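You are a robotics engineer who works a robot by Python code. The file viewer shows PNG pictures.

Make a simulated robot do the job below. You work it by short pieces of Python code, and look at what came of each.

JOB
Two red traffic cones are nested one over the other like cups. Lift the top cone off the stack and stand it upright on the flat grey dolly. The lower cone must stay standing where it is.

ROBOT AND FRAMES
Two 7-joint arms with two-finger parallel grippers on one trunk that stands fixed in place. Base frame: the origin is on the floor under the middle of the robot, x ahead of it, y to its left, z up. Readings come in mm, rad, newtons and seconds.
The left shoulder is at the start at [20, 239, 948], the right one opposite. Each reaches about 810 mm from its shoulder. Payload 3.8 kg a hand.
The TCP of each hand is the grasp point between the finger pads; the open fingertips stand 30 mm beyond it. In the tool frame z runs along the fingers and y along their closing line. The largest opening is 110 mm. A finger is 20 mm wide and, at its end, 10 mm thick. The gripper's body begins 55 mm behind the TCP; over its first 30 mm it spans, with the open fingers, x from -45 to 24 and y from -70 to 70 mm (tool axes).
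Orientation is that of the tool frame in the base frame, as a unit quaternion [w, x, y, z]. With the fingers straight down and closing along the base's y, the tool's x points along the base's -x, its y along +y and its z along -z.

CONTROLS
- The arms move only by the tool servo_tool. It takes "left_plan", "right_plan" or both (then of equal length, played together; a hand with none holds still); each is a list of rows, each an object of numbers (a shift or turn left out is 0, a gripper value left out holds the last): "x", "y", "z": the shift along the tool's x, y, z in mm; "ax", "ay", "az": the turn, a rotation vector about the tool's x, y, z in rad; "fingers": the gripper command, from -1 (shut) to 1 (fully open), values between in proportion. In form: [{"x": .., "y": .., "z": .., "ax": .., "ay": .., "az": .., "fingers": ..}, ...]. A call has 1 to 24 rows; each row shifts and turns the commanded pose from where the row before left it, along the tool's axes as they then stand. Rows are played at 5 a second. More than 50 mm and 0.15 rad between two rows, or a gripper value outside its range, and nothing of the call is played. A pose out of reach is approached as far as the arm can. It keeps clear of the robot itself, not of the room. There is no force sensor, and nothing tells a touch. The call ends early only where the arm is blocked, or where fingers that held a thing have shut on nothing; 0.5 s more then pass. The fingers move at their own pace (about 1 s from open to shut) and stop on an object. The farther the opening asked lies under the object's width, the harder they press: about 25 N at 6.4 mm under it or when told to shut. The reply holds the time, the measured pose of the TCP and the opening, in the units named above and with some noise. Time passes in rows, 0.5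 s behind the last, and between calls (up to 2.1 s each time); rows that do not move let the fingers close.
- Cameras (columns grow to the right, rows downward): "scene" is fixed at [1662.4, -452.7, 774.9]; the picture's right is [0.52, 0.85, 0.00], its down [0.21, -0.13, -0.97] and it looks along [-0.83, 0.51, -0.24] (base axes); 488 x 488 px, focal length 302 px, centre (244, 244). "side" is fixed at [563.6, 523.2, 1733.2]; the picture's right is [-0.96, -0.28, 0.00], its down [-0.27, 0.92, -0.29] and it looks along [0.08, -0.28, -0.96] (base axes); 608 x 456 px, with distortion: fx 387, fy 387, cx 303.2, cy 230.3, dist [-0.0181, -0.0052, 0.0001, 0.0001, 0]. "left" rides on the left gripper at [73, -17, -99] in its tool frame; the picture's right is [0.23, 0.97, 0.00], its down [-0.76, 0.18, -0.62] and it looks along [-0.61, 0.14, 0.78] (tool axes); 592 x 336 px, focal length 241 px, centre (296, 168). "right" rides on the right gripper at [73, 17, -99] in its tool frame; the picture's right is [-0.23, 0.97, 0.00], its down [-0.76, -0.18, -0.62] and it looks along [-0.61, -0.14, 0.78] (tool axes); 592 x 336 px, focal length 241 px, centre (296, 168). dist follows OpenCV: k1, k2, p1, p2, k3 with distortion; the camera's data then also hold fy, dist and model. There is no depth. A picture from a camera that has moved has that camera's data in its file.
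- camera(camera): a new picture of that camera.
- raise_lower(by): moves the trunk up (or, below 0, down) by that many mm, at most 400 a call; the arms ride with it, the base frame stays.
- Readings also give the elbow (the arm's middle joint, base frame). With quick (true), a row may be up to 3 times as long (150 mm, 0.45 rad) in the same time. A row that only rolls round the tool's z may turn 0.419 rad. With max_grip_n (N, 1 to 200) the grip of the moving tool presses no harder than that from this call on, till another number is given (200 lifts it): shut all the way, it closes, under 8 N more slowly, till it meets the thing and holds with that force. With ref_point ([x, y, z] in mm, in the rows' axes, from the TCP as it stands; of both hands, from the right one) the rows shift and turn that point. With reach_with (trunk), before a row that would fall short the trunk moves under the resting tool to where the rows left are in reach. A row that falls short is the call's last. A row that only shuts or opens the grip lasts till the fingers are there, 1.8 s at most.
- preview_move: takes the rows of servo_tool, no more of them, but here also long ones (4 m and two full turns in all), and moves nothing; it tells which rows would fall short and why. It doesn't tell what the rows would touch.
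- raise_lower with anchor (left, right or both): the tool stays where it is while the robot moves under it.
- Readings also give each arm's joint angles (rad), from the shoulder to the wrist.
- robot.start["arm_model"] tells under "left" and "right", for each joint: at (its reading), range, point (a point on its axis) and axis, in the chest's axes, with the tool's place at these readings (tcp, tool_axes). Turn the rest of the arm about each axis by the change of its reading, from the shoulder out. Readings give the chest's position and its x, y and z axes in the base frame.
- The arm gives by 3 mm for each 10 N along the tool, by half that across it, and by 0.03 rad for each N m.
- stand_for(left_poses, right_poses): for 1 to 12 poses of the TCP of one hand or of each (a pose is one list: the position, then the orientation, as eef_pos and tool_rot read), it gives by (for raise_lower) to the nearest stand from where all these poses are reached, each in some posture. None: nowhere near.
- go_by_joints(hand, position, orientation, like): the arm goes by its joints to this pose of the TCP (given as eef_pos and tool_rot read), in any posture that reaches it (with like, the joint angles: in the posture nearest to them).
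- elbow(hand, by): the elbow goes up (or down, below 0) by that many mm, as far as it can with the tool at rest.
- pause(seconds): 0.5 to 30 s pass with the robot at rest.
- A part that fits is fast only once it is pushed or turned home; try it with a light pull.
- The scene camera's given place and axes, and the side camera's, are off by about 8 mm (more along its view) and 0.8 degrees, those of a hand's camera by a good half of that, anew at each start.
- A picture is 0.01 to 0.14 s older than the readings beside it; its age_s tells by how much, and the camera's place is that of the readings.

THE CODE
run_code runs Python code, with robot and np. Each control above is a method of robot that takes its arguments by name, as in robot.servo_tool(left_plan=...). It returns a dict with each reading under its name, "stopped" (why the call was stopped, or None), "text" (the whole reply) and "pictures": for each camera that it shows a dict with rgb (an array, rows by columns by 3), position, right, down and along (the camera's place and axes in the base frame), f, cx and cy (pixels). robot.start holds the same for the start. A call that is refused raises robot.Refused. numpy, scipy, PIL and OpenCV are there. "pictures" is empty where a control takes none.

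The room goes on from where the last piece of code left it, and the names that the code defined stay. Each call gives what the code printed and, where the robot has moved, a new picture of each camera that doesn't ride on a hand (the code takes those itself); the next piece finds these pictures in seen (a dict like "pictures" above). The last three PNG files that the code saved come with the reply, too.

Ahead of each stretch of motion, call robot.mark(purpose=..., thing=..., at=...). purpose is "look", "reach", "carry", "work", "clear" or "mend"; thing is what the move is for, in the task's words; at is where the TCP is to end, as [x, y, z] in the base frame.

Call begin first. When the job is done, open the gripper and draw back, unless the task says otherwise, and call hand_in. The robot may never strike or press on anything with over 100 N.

Request:
begin()

```text
The code runs in /workdir/runs/start0.
clock: 0.0
left_eef_pos: [488.0, 322.6, 659.2]
left_tool_rot: [-0.001, 0.001, 1.0, 0.0]
left_width: 110.1
left_joint angles: [1.042, 0.864, -1.093, 1.552, 1.236, -1.621, 0.599]
left_elbow: [224.6, 467.1, 843.7]
right_eef_pos: [484.1, -56.5, 709.6]
right_tool_rot: [0.001, 0.001, 1.0, 0.0]
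right_width: 109.9
right_joint angles: [1.155, 0.262, -1.114, 1.471, -2.021, 1.843, -2.086]
right_elbow: [315.6, -296.5, 832.1]
trunk travel left (down, up): [-45.0, 525.0]
chest position: [0.3, 0.3, 947.1]
chest axes: [[1.0, 0.0, 0.0], [0.0, 1.0, 0.0], [0.0, 0.0, 1.0]]
at 0 s; pictures: scene, side
```

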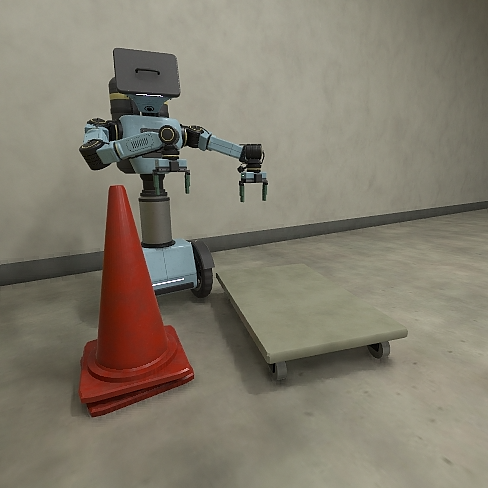

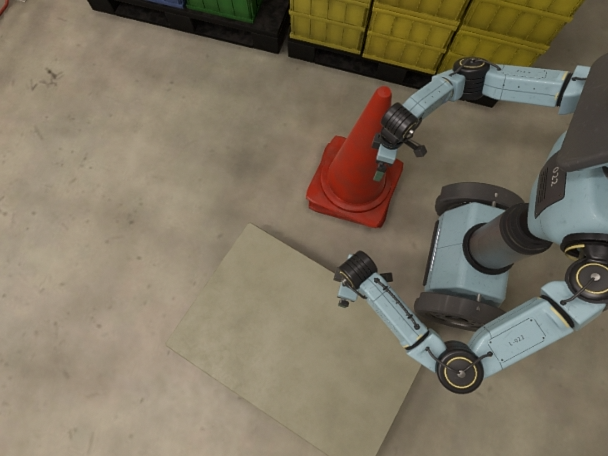

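```python
from PIL import Image
import cv2, json
S=robot.start
print(S.keys())
print(S['text'])
print(json.dumps(S['arm_model'],default=str))
P=S['pictures']
for k,v in P.items():
    print(k,{a:b for a,b in v.items() if a!='rgb'})
def save(p,name,box=None,s=3):
    im=Image.fromarray(np.asarray(p['rgb']).astype(np.uint8))
    if box: im=im.crop(box)
    im=im.resize((int(im.width*s),int(im.height*s)),Image.BICUBIC)
    im.save(name)
save(P['scene'],'a.png',(60,160,240,430),5)
save(P['side'],'b.png',(280,70,460,250),6)
r=robot.camera(camera='right')
print(r['text'])
save(r['pictures']['right'],'c.png',None,2)
```

```text
dict_keys(['stopped', 'text', 'clock', 'left_eef_pos', 'left_tool_rot', 'left_width', 'left_joint angles', 'left_elbow', 'right_eef_pos', 'right_tool_rot', 'right_width', 'right_joint angles', 'right_elbow', 'trunk travel left (down, up)', 'chest position', 'chest axes', 'pictures', 'arm_model'])
clock: 0.0
left_eef_pos: [488.0, 322.6, 659.2]
left_tool_rot: [-0.001, 0.001, 1.0, 0.0]
left_width: 110.1
left_joint angles: [1.042, 0.864, -1.093, 1.552, 1.236, -1.621, 0.599]
left_elbow: [224.6, 467.1, 843.7]
right_eef_pos: [484.1, -56.5, 709.6]
right_tool_rot: [0.001, 0.001, 1.0, 0.0]
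right_width: 109.9
right_joint angles: [1.155, 0.262, -1.114, 1.471, -2.021, 1.843, -2.086]
right_elbow: [315.6, -296.5, 832.1]
trunk travel left (down, up): [-45.0, 525.0]
chest position: [0.3, 0.3, 947.1]
chest axes: [[1.0, 0.0, 0.0], [0.0, 1.0, 0.0], [0.0, 0.0, 1.0]]
{"left": {"at": [1.04214, 0.86359, -1.0924, 1.55142, 1.23587, -1.62159, 0.59812], "range": [[-1.15192, 2.96706], [-0.40143, 2.56563], [-2.56563, 2.56563], [0.03491, 2.51327], [-2.86234, 2.86234], [-2.00713, 2.00713], [-3.00197, 3.00197]], "point": [[20.0, 169.8, 0.0], [20.0, 238.8, 0.0], [74.3, 312.3, -31.7], [225.0, 466.8, -104.0], [319.7, 436.1, -108.9], [486.8, 322.4, -98.6], [486.8, 322.4, -153.6]], "axis": [[0.0, -1.0, 0.0], [0.5044, 0.0, 0.8635], [-0.561, -0.7601, 0.3278], [-0.1457, -0.2991, -0.943], [-0.8256, 0.5619, -0.0507], [-0.5627, -0.8267, 0.0006], [0.0004, 0.0005, 1.0]], "slides": [false, false, false, false, false, false, false], "tcp": [486.7, 322.3, -288.6], "tool_axes": [[-1.0, -0.0005, 0.0004], [-0.0005, 1.0, -0.0005], [-0.0004, -0.0005, -1.0]]}, "right": {"at": [1.15523, 0.26128, -1.11317, 1.47149, -2.02144, 1.84359, -2.08654], "range": [[-1.15192, 2.96706], [-0.40143, 2.56563], [-2.56563, 2.56563], [0.03491, 2.51327], [-2.86234, 2.86234], [-2.00713, 2.00713], [-3.00197, 3.00197]], "point": [[20.0, -169.8, 0.0], [20.0, -238.8, 0.0], [105.5, -263.8, -37.7], [316.5, -296.5, -116.5], [386.7, -226.9, -103.2], [483.1, -57.6, -48.4], [483.1, -57.6, -103.4]], "axis": [[0.0, -1.0, 0.0], [-0.4037, 0.0, -0.9149], [0.8838, -0.2584, -0.39], [0.2577, -0.4269, 0.8668], [0.4762, 0.8367, 0.2705], [-0.869, 0.4947, -0.0004], [0.0009, 0.0008, -1.0]], "slides": [false, false, false, false, false, false, false], "tcp": [483.3, -57.5, -238.4], "tool_axes": [[-1.0, 0.0018, -0.0009], [0.0018, 1.0, 0.0008], [0.0009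, 0.0008, -1.0]]}}
scene {'position': array([1662.4, -452.7,  774.9]), 'right': array([0.5227, 0.8525, 0.    ]), 'down': array([ 0.208 , -0.1275, -0.9698]), 'along': array([-0.8268,  0.5069, -0.244 ]), 'f': 302.4, 'cx': 244.0, 'cy': 244.0, 'age_s': 0.044}
right {'position': array([408.9, -41.7, 808.7]), 'right': array([0.2292, 0.9733, 0.0015]), 'down': array([ 0.7605, -0.18  ,  0.6238]), 'along': array([ 0.6075, -0.1419, -0.7816]), 'f': 241.4, 'cx': 296.0, 'cy': 168.0, 'age_s': 0.028}
left {'position': array([413.1, 306.2, 758.2]), 'right': array([-2.289e-01,  9.734e-01,  6.000e-04]), 'down': array([0.7611, 0.1785, 0.6236]), 'along': array([ 0.6069,  0.1432, -0.7818]), 'f': 241.4, 'cx': 296.0, 'cy': 168.0, 'age_s': 0.024}
side {'position': array([ 563.6,  523.2, 1733.2]), 'right': array([-0.9596, -0.2812,  0.    ]), 'down': array([-0.2693,  0.9189, -0.2882]), 'along': array([ 0.0811, -0.2766, -0.9576]), 'f': 387.0, 'cx': 303.2, 'cy': 230.3, 'fy': 387.0, 'dist': array([-0.0181, -0.0052,  0.0001,  0.0001,  0.    ]), 'model': 'radial', 'age_s': 0.07}
taken
at 0 s; pictures: a.png, b.png, c.png
```

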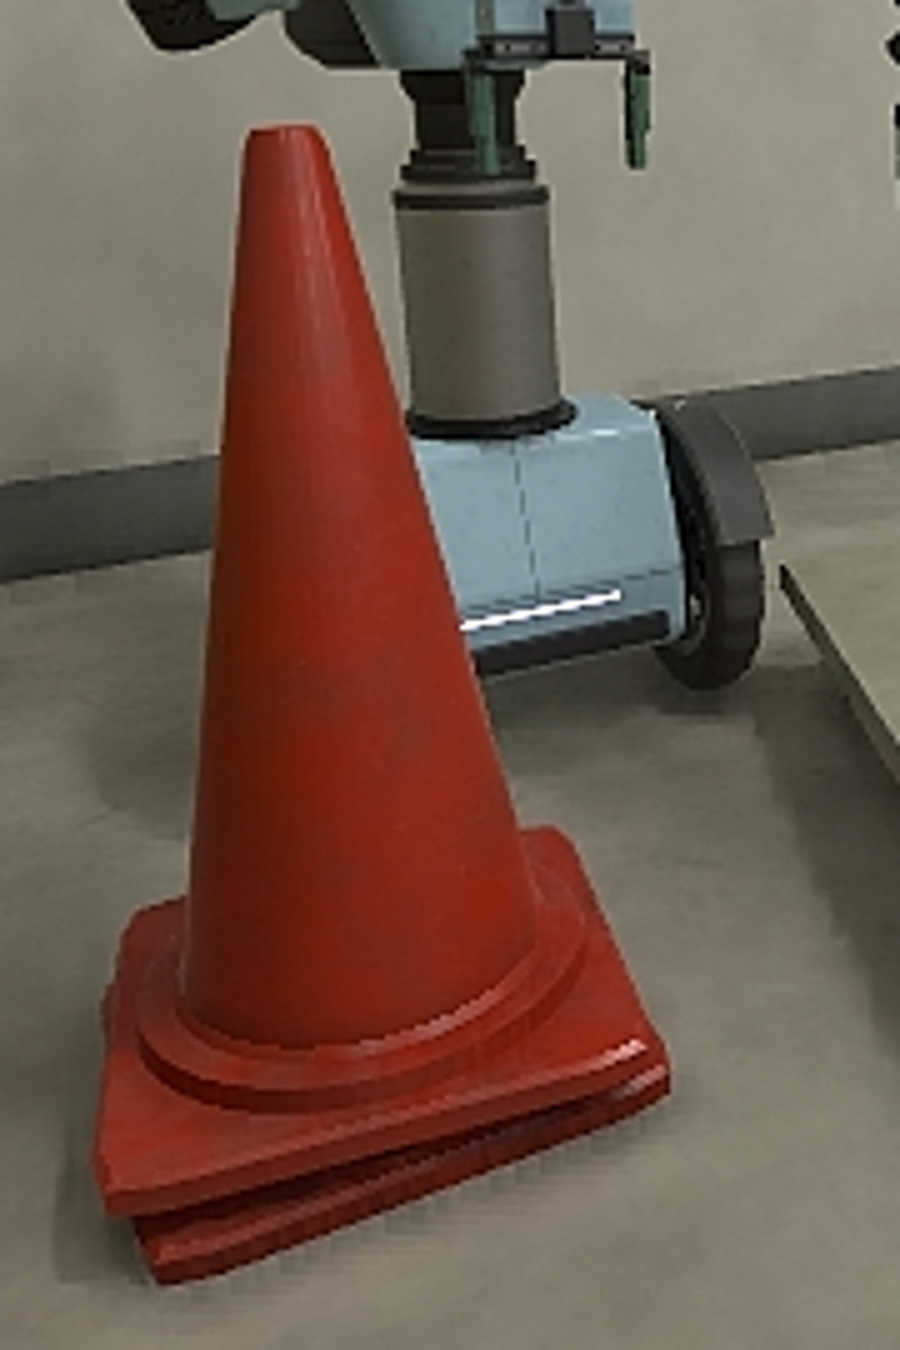

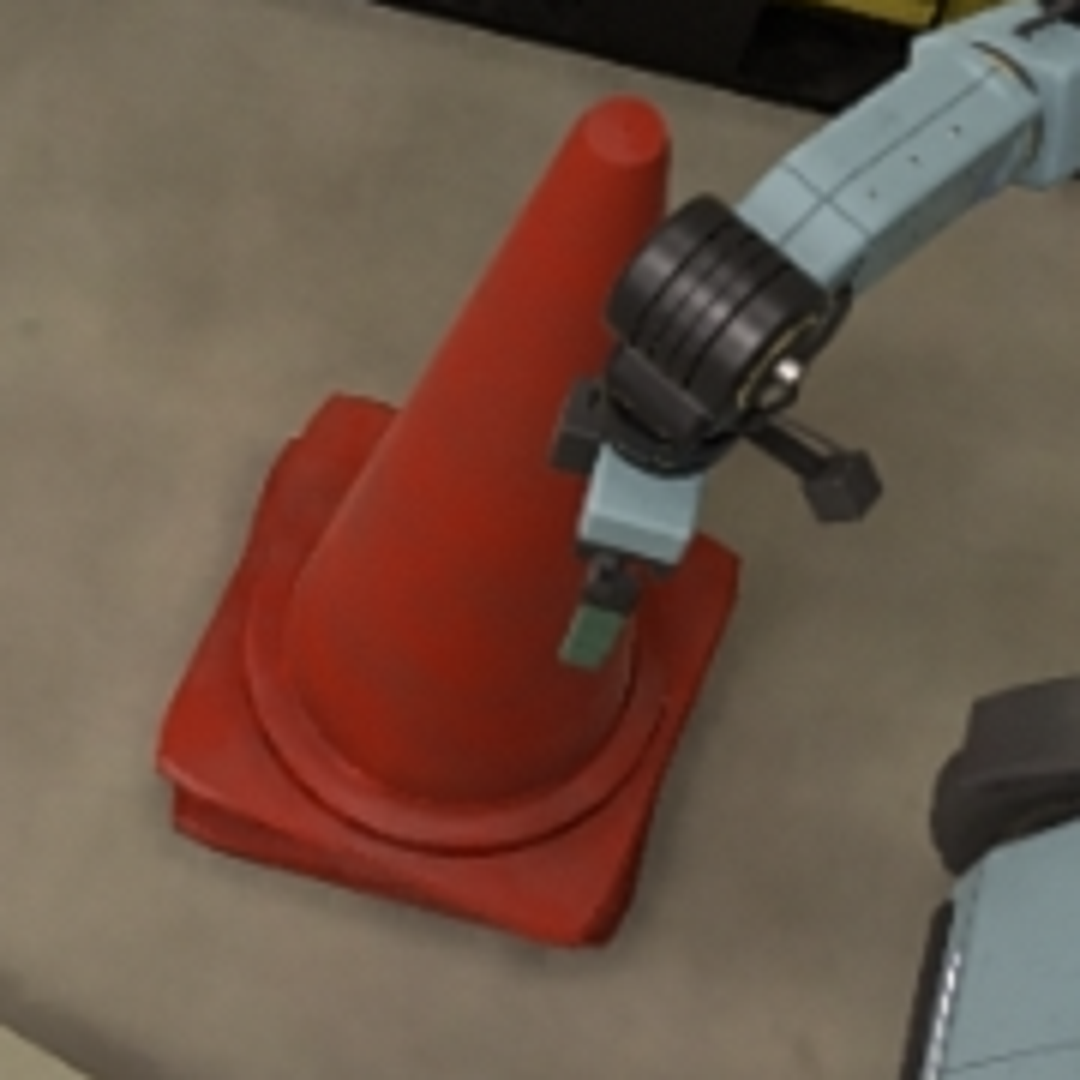

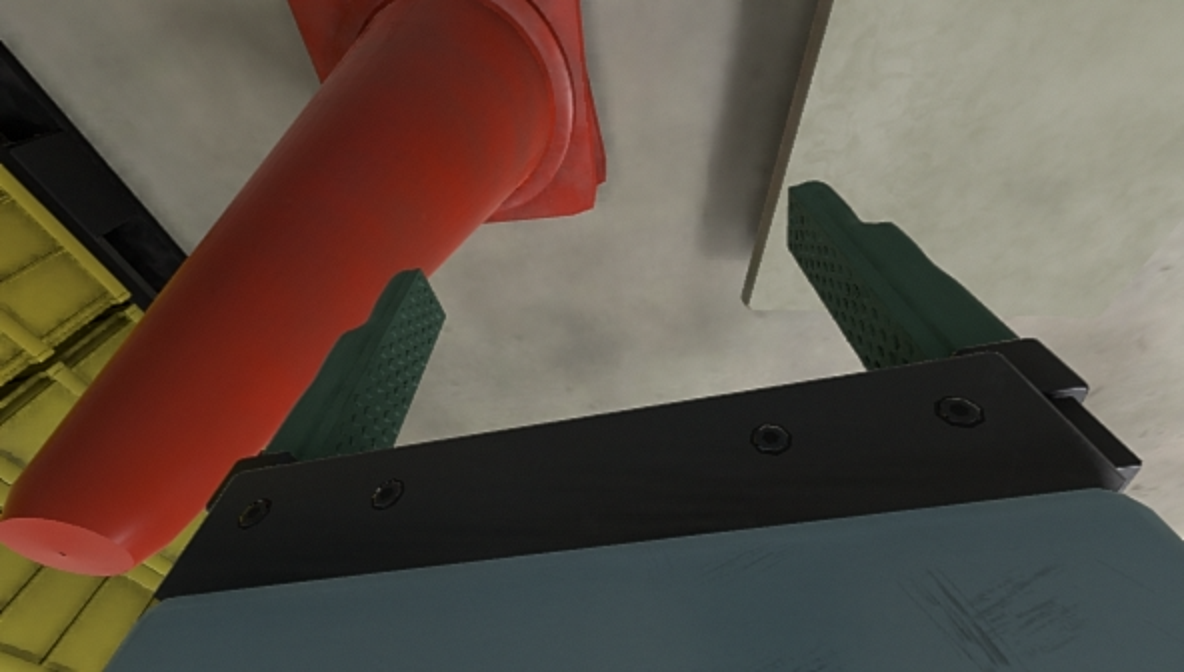

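```python
def ray(p,u,v):
    x=(u-p['cx'])/p['f']; y=(v-p['cy'])/p.get('fy',p['f'])
    if 'dist' in p:
        x,y=cv2.undistortPoints(np.array([[[x,y]]],float),np.eye(3),np.array(p['dist']))[0,0]
    d=np.array(p['right'])*x+np.array(p['down'])*y+np.array(p['along'])
    return np.array(p['position'],float),d/np.linalg.norm(d)
def proj(p,X):
    X=np.atleast_2d(X)-np.array(p['position'])
    z=X@np.array(p['along']); x=X@np.array(p['right'])/z; y=X@np.array(p['down'])/z
    if 'dist' in p:
        k1,k2,p1,p2,k3=p['dist']; r2=x*x+y*y; f=1+k1*r2+k2*r2**2+k3*r2**3
        x,y=x*f+2*p1*x*y+p2*(r2+2*x*x), y*f+p1*(r2+2*y*y)+2*p2*x*y
    return np.stack([x*p['f']+p['cx'],y*p.get('fy',p['f'])+p['cy']],1)
def tri(*rays):
    A=np.zeros((3,3));b=np.zeros(3)
    for o,d in rays:
        M=np.eye(3)-np.outer(d,d);A+=M;b+=M@o
    X=np.linalg.solve(A,b)
    return X.round(1),[round(float(np.linalg.norm(np.cross(X-o,d))),1) for o,d in rays]
def onz(r,z):
    o,d=r; return (o+d*(z-o[2])/d[2]).round(1)
sc,sd,rc=P['scene'],P['side'],r['pictures']['right']
a=ray(sc,60+283/5,160+129/5); b=ray(sd,280+625/6,70+130/6); c=ray(rc,63/2,553/2)
print(tri(a,b),tri(a,c),tri(b,c),tri(a,b,c))
l=robot.camera(camera='left'); lc=l['pictures']['left']
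save(lc,'c.png',None,2)
save(sc,'a.png',(190,240,430,400),5)
save(sd,'b.png',(150,200,450,456),4)
```

```text
(array([ 535.3, -272.9,  714.5]), [1.4, 1.4]) (array([ 535.4, -274.6,  716.6]), [1.2, 1.2]) (array([ 534.3, -269.7,  718.5]), [1.9, 1.9]) (array([ 535.1, -273.1,  716. ]), [1.1, 2.5, 2.3])
at 0 s; pictures: c.png, a.png, b.png
```

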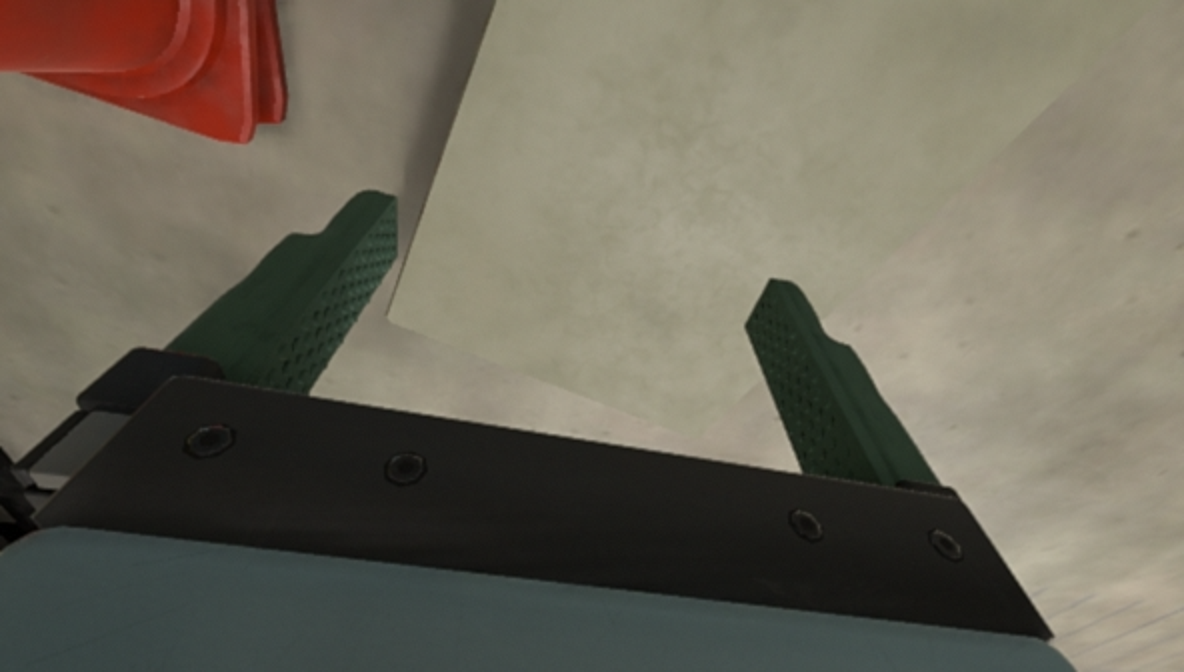

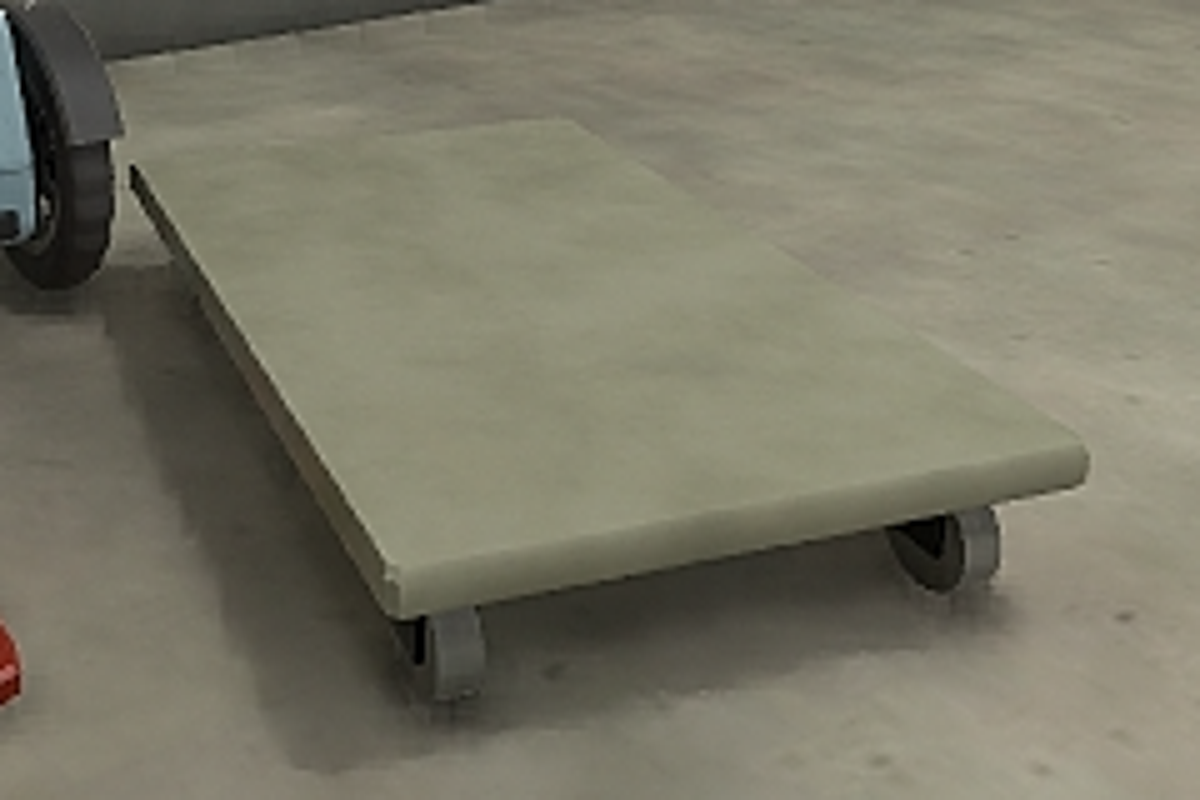

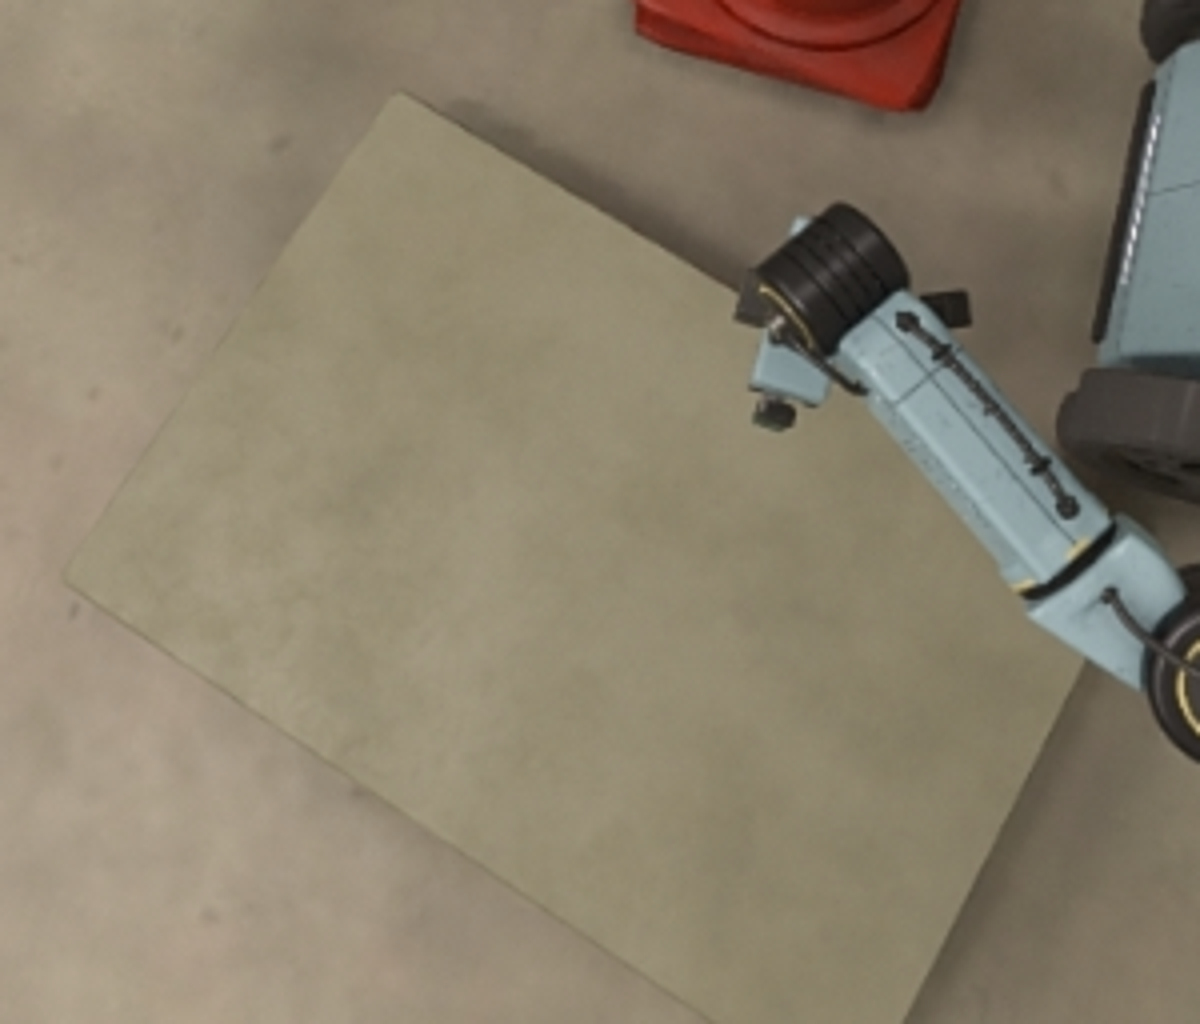

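```python
A=[ray(sc,190+393/5,240+570/5),ray(sd,150+402/4,200+92/4),ray(lc,387/2,317/2),ray(rc,750/2,308/2)]
print('A',tri(*A),tri(*A[:2]),tri(*A[2:]))
B=[ray(sc,190+1087/5,240+443/5),ray(sd,150+64/4,200+579/4),ray(lc,695/2,438/2)]
print('B',tri(*B),tri(*B[:2]))
for z in (130,140,150):
    print(z,'C',onz(ray(sc,190+134/5,240+162/5),z),'D',onz(ray(sc,190+572/5,240+119/5),z), 'edge',onz(ray(sd,150+1084/4,200+662/4),z),onz(ray(sd,150+903/4,200+1023/4),z),onz(ray(sd,150+715/4,200+1023/4),z),onz(ray(sd,150+735/4,200+288/4),z))
print('wheel',onz(ray(sc,190+457/5,240+700/5),0),onz(ray(sc,190+955/5,240+592/5),0))
# cone base corners
print('lower corner scene',onz(ray(sc,60+168/5,160+1285/5),0),onz(ray(sc,60+668/5,160+1100/5),0))
print('lower corner side',onz(ray(sd,280+176/6,70+828/6),0),onz(ray(sd,280+606/6,70+945/6),0))
print('upper corner',tri(ray(sc,60+650/5,160+1040/5),ray(sd,280+161/6,70+760/6),ray(lc,243/2,140/2)))
# profile via silhouettes
def redmask(p):
    im=np.asarray(p['rgb']).astype(float)
    return (im[...,0]-im[...,1])/(im[...,0]+im[...,1]+10)
m=redmask(sc)
for v in list(range(184,215,2))+list(range(215,345,10)):
    row=m[v,70:200]; idx=np.where(row>0.27)[0]
    if len(idx)==0: continue
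    i0,i1=idx[0],idx[-1]
    u0=70+i0-(row[i0]-0.27)/(row[i0]-row[i0-1])+.5; u1=70+i1+(row[i1]-0.27)/(row[i1]-row[i1+1])+.5
    out=[]
    for u in (u0,u1):
        o,d=ray(sc,u,v+.5); t=((np.array([535,-273])-o[:2])@d[:2])/(d[:2]@d[:2]); X=o+t*d
        out.append((round(float(np.cross(d[:2]/np.linalg.norm(d[:2]),X[:2]-[535,-273])),1),round(float(X[2]),1)))
    print(v,out,round(out[0][0]-out[1][0],1))
```

```text
A (array([921.3, 101.6, 152.9]), [1.8, 3.3, 4.0, 6.7]) (array([923.8,  99.2, 153. ]), [0.3, 0.3]) (array([905.9, 104.1, 170.5]), [1.2, 1.2])
B (array([1080. ,  667.3,  156.1]), [1.7, 2.3, 1.0]) (array([1080. ,  667.7,  156.6]), [2.0, 2.0])
130 C [ 18.2 352.3 130. ] D [175.9 950.  130. ] edge [ 99.3 462.3 130. ] [196.3 821.4 130. ] [363.5 869.9 130. ] [525.2 199.3 130. ]
140 C [ 43.7 339.8 140. ] D [199.  928.2 140. ] edge [102.2 462.7 140. ] [198.6 819.6 140. ] [364.8 867.8 140. ] [525.4 201.3 140. ]
150 C [ 69.2 327.3 150. ] D [222.  906.5 150. ] edge [105.1 463.  150. ] [200.8 817.7 150. ] [366.  865.6 150. ] [525.7 203.3 150. ]
wheel [900.7 179.6   0. ] [1013.8  619.     0. ]
lower corner scene [ 723.6 -443.     0. ] [ 727.7 -102.4    0. ]
lower corner side [713.5 -92.    0. ] [364.1 -93.2   0. ]
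upper corner (array([ 731.1, -119.3,   59.9]), [3.7, 4.2, 5.5])
186 [(21.8, 713.5), (-21.1, 712.6)] 42.9
188 [(24.4, 706.9), (-25.0, 705.7)] 49.4
190 [(26.4, 700.2), (-27.3, 698.8)] 53.7
192 [(27.1, 693.5), (-27.5, 691.9)] 54.6
194 [(27.9, 686.8), (-29.4, 684.9)] 57.3
196 [(29.3, 680.0), (-29.7, 678.0)] 59.0
198 [(30.9, 673.3), (-31.6, 671.0)] 62.5
200 [(31.9, 666.5), (-31.9, 664.0)] 63.8
202 [(33.0, 659.8), (-33.9, 656.9)] 66.9
204 [(34.0, 653.0), (-34.6, 649.9)] 68.6
206 [(35.0, 646.1), (-36.3, 642.8)] 71.3
208 [(35.8, 639.3), (-38.1, 635.6)] 73.9
210 [(37.6, 632.5), (-38.5, 628.5)] 76.1
212 [(38.9, 625.6), (-40.3, 621.3)] 79.2
214 [(40.0, 618.8), (-40.6, 614.1)] 80.6
215 [(40.4, 615.3), (-42.1, 610.5)] 82.5
225 [(46.9, 580.7), (-47.3, 574.0)] 94.2
235 [(52.0, 545.7), (-54.0, 536.7)] 106.0
245 [(58.5, 510.3), (-60.9, 498.7)] 119.4
255 [(64.3, 474.5), (-67.3, 460.0)] 131.6
265 [(69.8, 438.3), (-74.3, 420.4)] 144.1
275 [(76.0, 401.8), (-80.9, 380.1)] 156.9
285 [(82.7, 364.9), (-88.3, 339.0)] 171.0
295 [(88.3, 327.5), (-95.9, 297.0)] 184.2
305 [(95.2, 289.9), (-103.5, 254.3)] 198.7
315 [(101.5, 251.8), (-111.6, 210.7)] 213.1
325 [(107.5, 213.2), (-144.3, 164.0)] 251.8
335 [(115.0, 174.7), (-170.5, 117.5)] 285.5
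at 0 s; pictures: none, as the robot has not moved
```

```python
from scipy.spatial.transform import Rotation as Rot
from scipy.optimize import least_squares, minimize
AM=S['arm_model']
def fk(h,q,chest=(0,0,947.5),pts=False):
    m=AM[h]; R=np.eye(3); t=np.zeros(3); PP=[]
    for i in range(7):
        ax=np.array(m['axis'][i]); ax/=np.linalg.norm(ax); p=np.array(m['point'][i])
        PP.append(R@p+t+chest)
        Ri=Rot.from_rotvec(ax*(q[i]-m['at'][i])).as_matrix()
        t=R@(p-Ri@p)+t; R=R@Ri
    X=R@np.array(m['tcp'])+t+chest; Rt=R@np.array(m['tool_axes']).T
    return (X,Rt,np.array(PP)) if pts else (X,Rt)
def ori(az,pitch,flip=False):
    # fingers along azimuth az, pitched down; closing line level. flip False: tool x down/back (camera below)
    a,p=np.radians([az,pitch]); z=np.array([np.cos(a)*np.cos(p),np.sin(a)*np.cos(p),-np.sin(p)]); y=np.array([-np.sin(a),np.cos(a),0])
    if flip:y=-y
    return np.stack([np.cross(y,z),y,z],1)
def quat(R):
    x,y,z,w=Rot.from_matrix(R).as_quat(); return [float(w),float(x),float(y),float(z)]
def mat(q): return Rot.from_quat([q[1],q[2],q[3],q[0]]).as_matrix()
def ik(h,X,R,cz,q0=None,mg=0.03):
    rg=np.array(AM[h]['range']); q0=np.array(AM[h]['at'] if q0 is None else q0)
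    q0=np.clip(q0,rg[:,0]+mg+1e-3,rg[:,1]-mg-1e-3)
    def f(q):
        x,r_=fk(h,q,(0,0,cz)); return np.r_[(x-X),300*Rot.from_matrix(r_@R.T).as_rotvec(),0.3*(q-q0)]
    s=least_squares(f,q0,bounds=(rg[:,0]+mg,rg[:,1]-mg),max_nfev=60)
    return s.x,np.linalg.norm(s.fun[:6])
G=np.array([535,-273,675.])
for pitch in (0,15,30,45,60):
    out=[]
    for az in (-30,-45,-60,-75,-90):
        R=ori(az,pitch)
        try: o=robot.stand_for(left_poses=[list(map(float,G))+quat(R)]); t=o.get('by')
        except robot.Refused as e: t=str(e)
        out.append((az,t,round(ik('left',G,R,905)[1],1),round(ik('left',G,R,947)[1],1)))
    print(pitch,out)
print(o)
```

```text
0 [(-30, None, np.float64(2.2), np.float64(12.7)), (-45, None, np.float64(0.0), np.float64(0.0)), (-60, None, np.float64(0.0), np.float64(0.0)), (-75, None, np.float64(0.0), np.float64(10.1)), (-90, None, np.float64(24.6), np.float64(38.3))]
15 [(-30, None, np.float64(0.0), np.float64(5.3)), (-45, None, np.float64(0.0), np.float64(0.0)), (-60, None, np.float64(0.0), np.float64(0.0)), (-75, None, np.float64(0.0), np.float64(0.0)), (-90, None, np.float64(14.5), np.float64(25.9))]
30 [(-30, None, np.float64(4.7), np.float64(10.3)), (-45, None, np.float64(0.0), np.float64(0.0)), (-60, None, np.float64(0.0), np.float64(0.0)), (-75, None, np.float64(0.0), np.float64(0.2)), (-90, None, np.float64(15.5), np.float64(24.2))]
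45 [(-30, None, np.float64(21.7), np.float64(26.0)), (-45, None, np.float64(7.0), np.float64(12.0)), (-60, None, np.float64(2.8), np.float64(8.5)), (-75, None, np.float64(10.5), np.float64(16.6)), (-90, None, np.float64(27.9), np.float64(34.0))]
60 [(-30, None, np.float64(46.7), np.float64(50.1)), (-45, None, np.float64(37.6), np.float64(41.3)), (-60, None, np.float64(35.0), np.float64(39.0)), (-75, None, np.float64(39.3), np.float64(43.6)), (-90, None, np.float64(49.9), np.float64(54.3))]
{'stopped': None, 'text': 'by: None', 'by': None, 'pictures': {}}
at 0 s; pictures: scene, side
```

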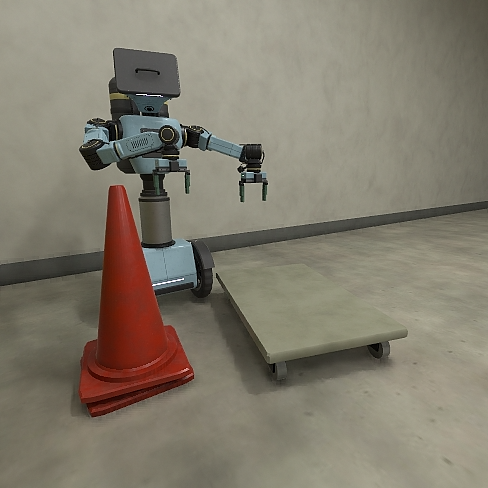

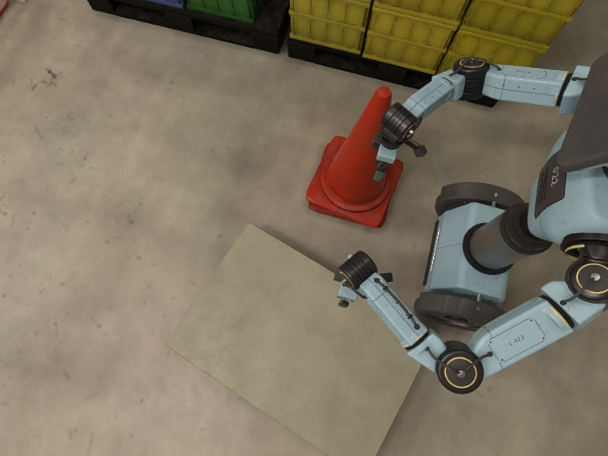

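```python
np.set_printoptions(precision=3,suppress=True,linewidth=160)
def rows_for(X0,R0,poses,fingers=None):
    rows=[];X,R=np.array(X0,float),R0
    for i,(X1,R1) in enumerate(poses):
        d=R.T@(np.array(X1)-X); w=Rot.from_matrix(R.T@R1).as_rotvec()
        row=dict(x=float(d[0]),y=float(d[1]),z=float(d[2]),ax=float(w[0]),ay=float(w[1]),az=float(w[2]))
        if fingers is not None:
            f=fingers[i] if hasattr(fingers,'__len__') else fingers
            if f is not None: row['fingers']=float(f)
        rows.append(row); X,R=np.array(X1,float),R1
    return rows
L0=(np.array(S['left_eef_pos']),mat(S['left_tool_rot'])); R0=(np.array(S['right_eef_pos']),mat(S['right_tool_rot']))
for az,p in ((-55,15),(-60,25),(-55,0)):
    for cz in (905,947):
        q,e=ik('left',G,ori(az,p),cz); print(az,p,cz,q,e,fk('left',q,(0,0,cz),True)[2][[3,5]].round())
    print(robot.preview_move(left_plan=rows_for(*L0,[(G,ori(az,p))]))['text'])
print('--- both')
print(robot.preview_move(left_plan=rows_for(*L0,[L0,(G,ori(-55,15))]),right_plan=rows_for(*R0,[((300,-300,650),R0[1]),((300,-400,650),R0[1])]))['text'])
print('--- right at dolly')
n=np.array([0.256,0.967]);u=np.array([0.967,-0.256])
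for nn in (480,515,545):
  for uu in (200,300):
    xy=n*nn+u*uu; T=np.r_[xy,795]
    print(nn,uu,T,[(az,p,robot.stand_for(right_poses=[list(map(float,T))+quat(ori(az,p))])['by'],round(float(ik('right',T,ori(az,p),905)[1]),1)) for az in (60,75,90) for p in (0,15)])
```

```text
-55 15 905 [ 0.916 -0.262 -1.148  0.975  0.401 -0.337  0.33 ] 0.0013878455160619147 [[ 269.  129.  729.]
 [ 430. -123.  724.]]
-55 15 947 [ 0.863 -0.3   -1.139  0.842  0.449 -0.22   0.215] 0.001671917526684975 [[ 256.  118.  761.]
 [ 430. -123.  724.]]
left hand would fall short: row 1 (row 1: the arm would meet the other arm; short by 219.0 mm and 0.576 rad; no clear posture reaches the last pose from here; with reach_with the robot looks for a place from which the rows are in reach)
-60 25 905 [ 1.092 -0.249 -1.307  0.925  0.842 -0.444  0.146] 0.0016881234587601175 [[ 295.  132.  771.]
 [ 449. -124.  755.]]
-60 25 947 [ 1.046 -0.281 -1.351  0.807  0.917 -0.338  0.045] 0.004218350888579252 [[ 284.  122.  801.]
 [ 449. -124.  755.]]
left hand would fall short: row 1 (row 1: the arm would meet the other arm; short by 240.0 mm and 0.611 rad; no clear posture reaches the last pose from here; with reach_with the robot looks for a place from which the rows are in reach)
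-55 0 905 [ 0.79  -0.305 -1.031  0.872  0.591  0.013 -0.068] 0.0016534306696178835 [[ 244.  118.  705.]
 [ 426. -117.  675.]]
-55 0 947 [ 0.842 -0.33  -1.211  0.674  0.723  0.204 -0.034] 0.0026438257955569704 [[ 248.  108.  758.]
 [ 426. -117.  675.]]
left hand would fall short: row 1 (row 1: the arm would meet the other arm; short by 47.0 mm and 0.14 rad; no clear posture reaches the last pose from here; with reach_with the robot looks for a place from which the rows are in reach)
--- both
every row is in reach
--- right at dolly
480 200 [316.28 412.96 795.  ] [(60, 0, None, 90.6), (60, 15, None, 57.9), (75, 0, None, 37.1), (75, 15, None, 31.4), (90, 0, None, 19.2), (90, 15, None, 24.5)]
480 300 [412.98 387.36 795.  ] [(60, 0, None, 51.7), (60, 15, None, 23.4), (75, 0, None, 10.1), (75, 15, None, 11.2), (90, 0, None, 15.7), (90, 15, None, 25.3)]
515 200 [325.24  446.805 795.   ] [(60, 0, None, 108.4), (60, 15, None, 85.5), (75, 0, None, 65.4), (75, 15, None, 63.7), (90, 0, None, 53.6), (90, 15, None, 58.4)]
515 300 [421.94  421.205 795.   ] [(60, 0, None, 73.4), (60, 15, None, 56.2), (75, 0, None, 44.1), (75, 15, None, 45.8), (90, 0, None, 49.5), (90, 15, None, 63.7)]
545 200 [332.92  475.815 795.   ] [(60, 0, None, 127.2), (60, 15, None, 110.8), (75, 0, None, 91.9), (75, 15, None, 91.8), (90, 0, None, 83.1), (90, 15, None, 87.6)]
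545 300 [429.62  450.215 795.   ] [(60, 0, None, 96.3), (60, 15, None, 84.8), (75, 0, None, 73.6), (75, 15, None, 75.5), (90, 0, None, 78.7), (90, 15, None, 88.4)]
at 0 s; pictures: scene, side
```

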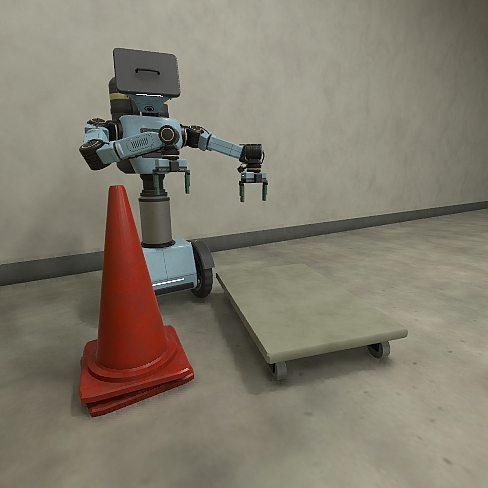

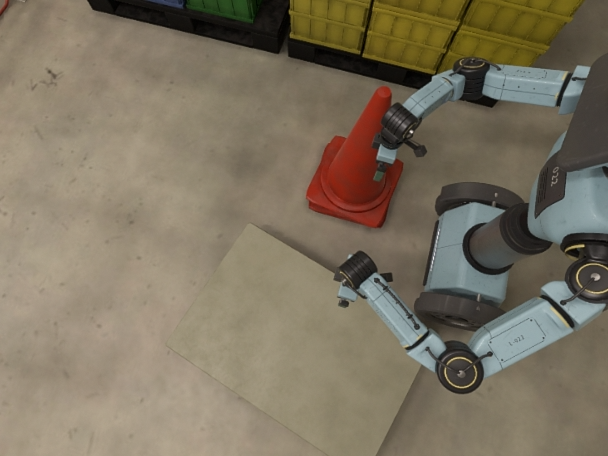

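```python
print('pallet',onz(ray(sd,290,57),0),onz(ray(sd,495,107),0),onz(ray(sd,290,38),140),onz(ray(sd,436,74),140))
from scipy.spatial.transform import Slerp
def ss(t): t=np.clip(t,0,1); return t*t*(3-2*t)
def mj(t): t=np.clip(t,0,1); return t**3*(10-15*t+6*t*t)
def slerp(Ra,Rb,s): return Ra@Rot.from_rotvec(s*Rot.from_matrix(Ra.T@Rb).as_rotvec()).as_matrix()
def chk(rows): return max(np.linalg.norm([r['x'],r['y'],r['z']]) for r in rows),max(np.linalg.norm([r['ax'],r['ay'],r['az']]) for r in rows)
AZ,PI=-55,15
RG=ori(AZ,PI); G=np.array([535,-273,670.]); PRE=G-100*RG[:,2]
N=18
ctrl=PRE-110*RG[:,2]
def bez(Ps,s):
    Ps=[np.array(p,float) for p in Ps]
    while len(Ps)>1: Ps=[(1-s)*a+s*b for a,b in zip(Ps[:-1],Ps[1:])]
    return Ps[0]
lp=[(bez([L0[0],L0[0]+[-30,-190,25],ctrl,PRE],ss((i+1)/N)),slerp(L0[1],RG,ss((i+1)/N))) for i in range(N)]
RP=np.array([285,-350,700.])
rp=[(R0[0]+(RP-R0[0])*ss((i+1)/12),R0[1]) for i in range(N)]
lrows=rows_for(*L0,lp); rrows=rows_for(*R0,rp)
print(chk(lrows),chk(rrows))
ext=[(G,RG),(G+[0,0,200],RG),(G+[0,0,400],RG)]
o=robot.preview_move(left_plan=rows_for(*L0,lp+ext),right_plan=rows_for(*R0,rp+[rp[-1]]*3)); print(o['text'])
q=None;qr=None
for (X,R),(Xr,Rr) in zip(lp+ext,rp+[rp[-1]]*3):
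    q,e=ik('left',X,R,947,q); qr,er=ik('right',Xr,Rr,947,qr)
    print(X.round(),q,round(e,1),fk('left',q,pts=True)[2][[3,5]].round().tolist(),fk('right',qr,pts=True)[2][3].round())
```

```text
pallet [1055.6 -900.4    0. ] [ -60.2 -902.8   -0. ] [1050.2 -898.1  140. ] [ 297.1 -892.4  140. ]
(np.float64(48.83979970046582), np.float64(0.13119646723873205)) (np.float64(43.93798704898433), np.float64(0.0))
every row is in reach
[487. 318. 660.] [ 1.042  0.861 -1.091  1.562  1.234 -1.617  0.601] 0.0 [[226.0, 466.0, 843.0], [486.0, 319.0, 850.0]] [ 315. -302.  830.]
[485. 303. 662.] [ 1.033  0.861 -1.087  1.612  1.226 -1.596  0.625] 0.0 [[225.0, 466.0, 841.0], [478.0, 307.0, 852.0]] [ 309. -320.  826.]
[481. 280. 665.] [ 1.019  0.856 -1.082  1.684  1.207 -1.563  0.662] 0.0 [[224.0, 465.0, 838.0], [465.0, 289.0, 855.0]] [ 298. -346.  820.]
[476. 249. 669.] [ 1.003  0.842 -1.079  1.769  1.172 -1.522  0.708] 0.0 [[225.0, 462.0, 833.0], [449.0, 265.0, 857.0]] [ 281. -378.  816.]
[471. 211. 674.] [ 0.987  0.812 -1.081  1.854  1.118 -1.477  0.759] 0.0 [[229.0, 455.0, 826.0], [430.0, 237.0, 859.0]] [ 259. -413.  815.]
[465. 168. 680.] [ 0.973  0.764 -1.091  1.931  1.04  -1.432  0.811] 0.0 [[235.0, 443.0, 817.0], [411.0, 205.0, 859.0]] [ 231. -448.  819.]
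[459. 122. 686.] [ 0.96   0.697 -1.11   1.989  0.941 -1.388  0.856] 0.0 [[244.0, 425.0, 807.0], [391.0, 170.0, 858.0]] [ 197. -482.  829.]
[454.  74. 692.] [ 0.947  0.615 -1.137  2.021  0.824 -1.341  0.888] 0.0 [[254.0, 403.0, 795.0], [374.0, 135.0, 854.0]] [ 161. -512.  846.]
[450.  26. 698.] [ 0.934  0.525 -1.171  2.025  0.699 -1.285  0.903] 0.0 [[262.0, 377.0, 783.0], [359.0, 101.0, 847.0]] [ 126. -534.  869.]
[448. -20. 702.] [ 0.919  0.436 -1.207  1.999  0.576 -1.214  0.9  ] 0.0 [[268.0, 350.0, 772.0], [348.0, 69.0, 837.0]] [  97. -548.  893.]
[448. -62. 705.] [ 0.905  0.353 -1.24   1.948  0.463 -1.123  0.884] 0.0 [[271.0, 324.0, 762.0], [342.0, 40.0, 825.0]] [  78. -555.  911.]
[451. -99. 706.] [ 0.89   0.281 -1.268  1.879  0.365 -1.014  0.86 ] 0.0 [[272.0, 301.0, 755.0], [341.0, 16.0, 811.0]] [  71. -557.  918.]
[ 455. -130.  705.] [ 0.878  0.222 -1.289  1.797  0.285 -0.893  0.834] 0.0 [[272.0, 282.0, 749.0], [344.0, -4.0, 796.0]] [  71. -557.  918.]
[ 461. -154.  704.] [ 0.867  0.173 -1.303  1.711  0.22  -0.77   0.81 ] 0.0 [[271.0, 266.0, 745.0], [351.0, -20.0, 781.0]] [  71. -557.  918.]
[ 468. -172.  701.] [ 0.86   0.134 -1.311  1.628  0.17  -0.655  0.79 ] 0.0 [[270.0, 254.0, 742.0], [359.0, -31.0, 767.0]] [  71. -557.  918.]
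[ 474. -184.  699.] [ 0.854  0.105 -1.314  1.557  0.133 -0.56   0.775] 0.0 [[269.0, 244.0, 741.0], [366.0, -38.0, 756.0]] [  71. -557.  918.]
[ 478. -192.  697.] [ 0.851  0.086 -1.314  1.508  0.11  -0.495  0.766] 0.0 [[268.0, 238.0, 740.0], [372.0, -42.0, 748.0]] [  71. -557.  918.]
[ 480. -194.  696.] [ 0.85   0.08  -1.314  1.49   0.102 -0.472  0.763] 0.0 [[268.0, 236.0, 739.0], [374.0, -44.0, 746.0]] [  71. -557.  918.]
[ 535. -273.  670.] [ 0.959 -0.273 -1.355  0.823  0.146 -0.17   0.762] 0.0 [[271.0, 124.0, 779.0], [430.0, -123.0, 720.0]] [  71. -557.  918.]
[ 535. -273.  870.] [ 1.298 -0.183 -1.283  1.188  0.561 -0.567  0.638] 0.0 [[323.0, 152.0, 871.0], [430.0, -123.0, 920.0]] [  71. -557.  918.]
[ 535. -273. 1070.] [ 1.671 -0.282 -1.053  0.997  0.959 -0.779  0.384] 0.0 [[320.0, 124.0, 992.0], [430.0, -123.0, 1120.0]] [  71. -557.  918.]
at 0 s; pictures: scene, side
```

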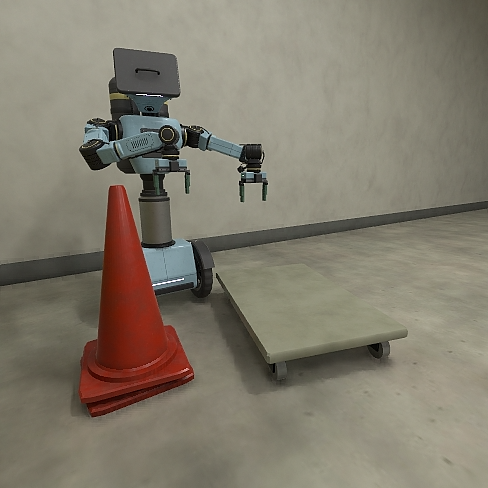

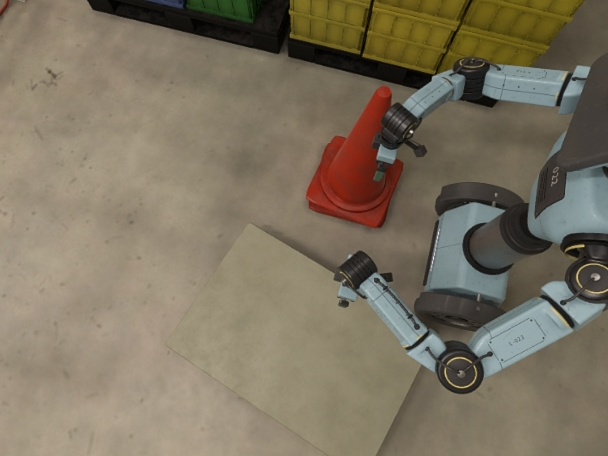

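```python
robot.mark(purpose='reach',thing='top cone',at=[float(v) for v in G])
o=robot.servo_tool(left_plan=lrows,right_plan=rrows); print(o['text'])
lc1=robot.camera(camera='left')['pictures']['left']; rc1=robot.camera(camera='right')['pictures']['right']
save(lc1,'a.png',None,2); save(rc1,'b.png',None,2)
print(proj(lc1,[[535,-273,716],[535,-273,670],[535,-273,620]])*2, proj(rc1,[[535,-273,716]])*2)
```

```text
clock: 4.0
left_eef_pos: [479.9, -195.4, 696.2]
left_tool_rot: [0.54, 0.363, 0.706, -0.28]
left_width: 110.1
left_joint angles: [0.838, 0.073, -1.304, 1.487, 0.094, -0.476, 0.759]
left_elbow: [265.9, 234.7, 734.7]
right_eef_pos: [283.3, -350.2, 699.3]
right_tool_rot: [0.001, 0.001, 1.0, 0.0]
right_width: 109.9
right_joint angles: [0.974, 1.489, -1.18, 2.361, -1.749, 1.459, -2.265]
right_elbow: [69.2, -557.9, 929.6]
left joints allow a turn about the tool's z of: [5.76, -2.269]
right joints allow a turn about the tool's z of: [5.236, -0.698]
trunk travel left (down, up): [-45.0, 525.0]
chest position: [0.3, 0.2, 947.4]
chest axes: [[1.0, 0.0, 0.0], [0.0, 1.0, 0.0001], [0.0, -0.0001, 1.0]]
[[568.773 281.944]
 [591.485 178.107]
 [621.19   42.298]] [[845.784 690.782]]
at 4 s; pictures: scene, side, a.png, b.png
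```

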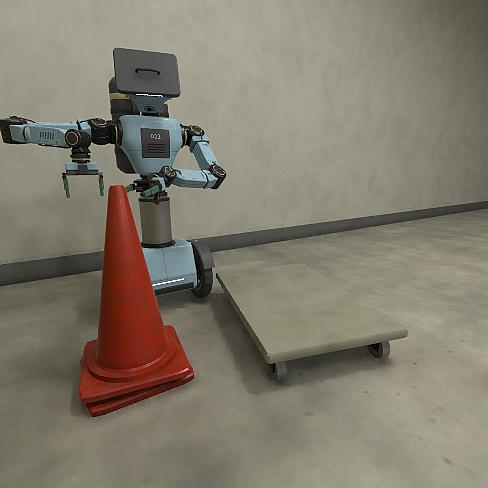

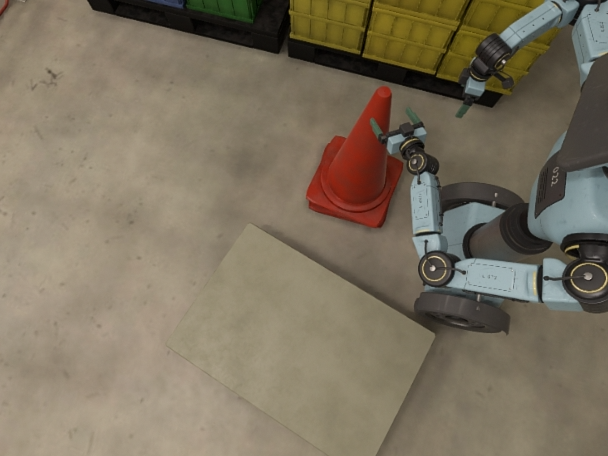

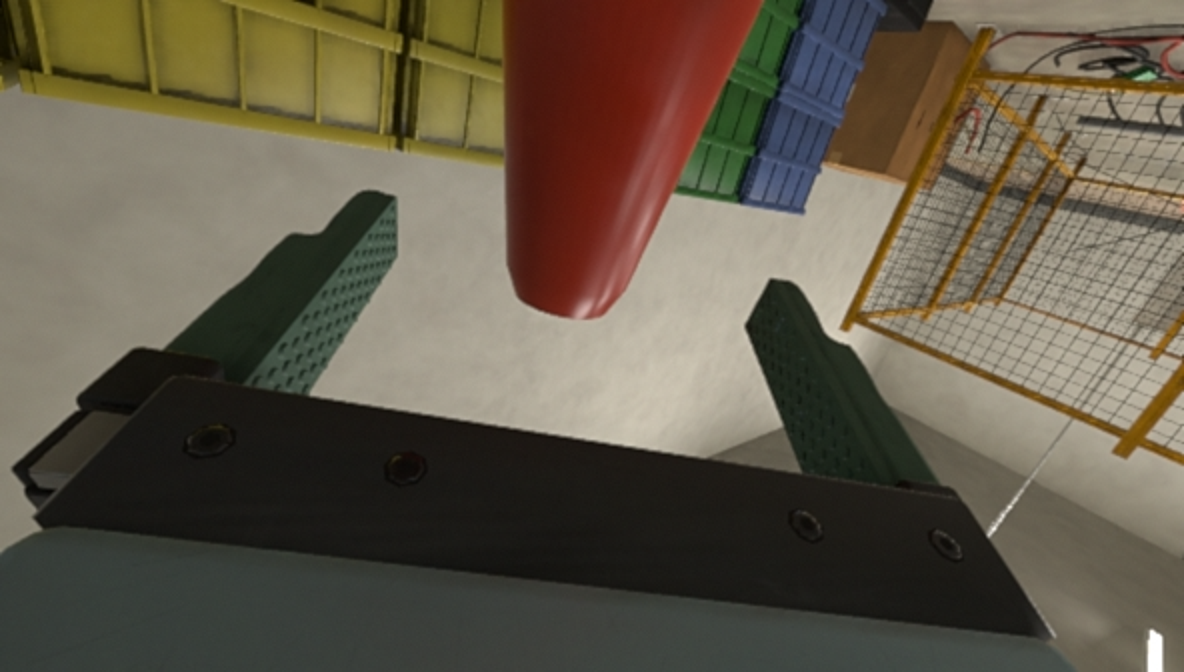

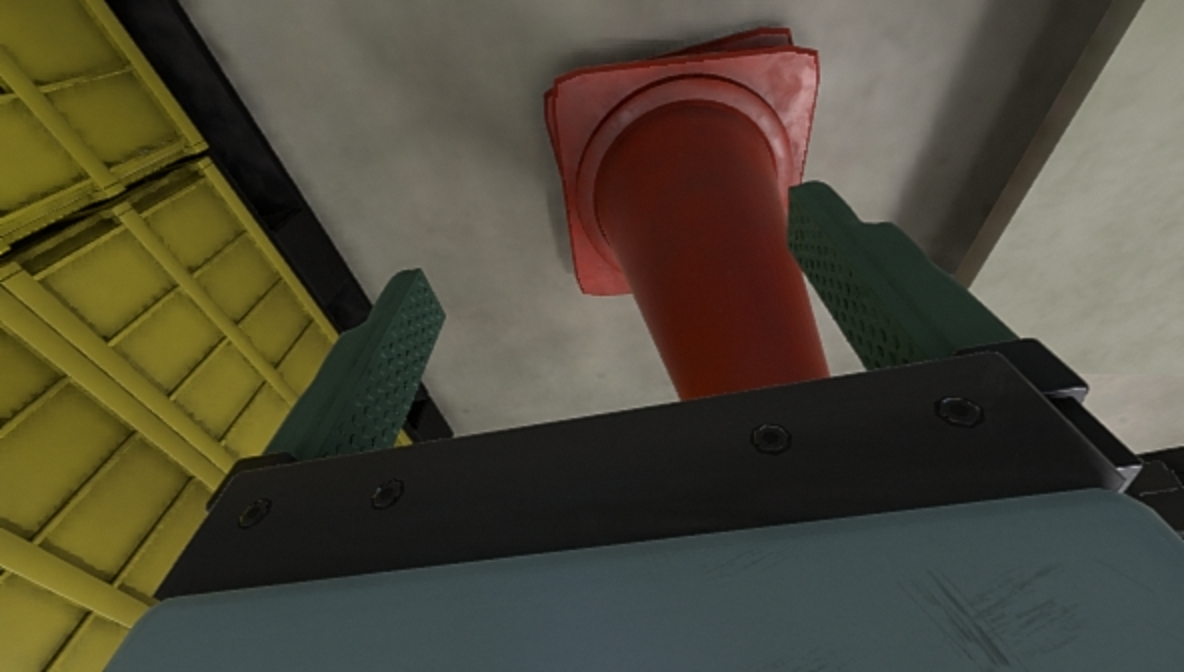

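```python
from PIL import ImageDraw
def cur(o,h='left'): return np.array(o[h+'_eef_pos']),mat(o[h+'_tool_rot'])
def overlay(p,curves,name,s=2,box=None):
    im=Image.fromarray(np.asarray(p['rgb']).astype(np.uint8))
    off=np.array(box[:2]) if box else np.zeros(2)
    if box: im=im.crop(box)
    im=im.resize((im.width*s,im.height*s),Image.BICUBIC); d=ImageDraw.Draw(im)
    for c in curves:
        uv=(proj(p,np.array(c,float))-off)*s; d.line([tuple(x) for x in uv],fill=(0,255,255),width=1)
    im.save(name)
def circ(c,z,r): t=np.linspace(0,2*np.pi,60); return np.c_[c[0]+r*np.cos(t),c[1]+r*np.sin(t),np.full(60,z)]
X,R=cur(o)
fing=[[X+R@np.array([a,s*55,b]) for a,b in ((10,-30),(10,30),(-10,30),(-10,-30))] for s in (-1,1)]
print([proj(lc1,f)*2 for f in fing])
rad=lambda z:26+(700-z)*0.172
overlay(lc1,fing+[circ(G,z,rad(z)) for z in (708,690,670,650,630)]+[circ(G,716,21)],'a.png')
print(onz(ray(sd,435,334),154))
```

```text
[array([[303.558, 323.465],
       [405.067, 192.351],
       [405.584, 254.676],
       [316.815, 399.155]]), array([[852.908, 418.366],
       [771.306, 271.087],
       [744.121, 321.472],
       [805.917, 473.698]])]
[ 76.5 331.5 154. ]
at 4 s; pictures: a.png
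```

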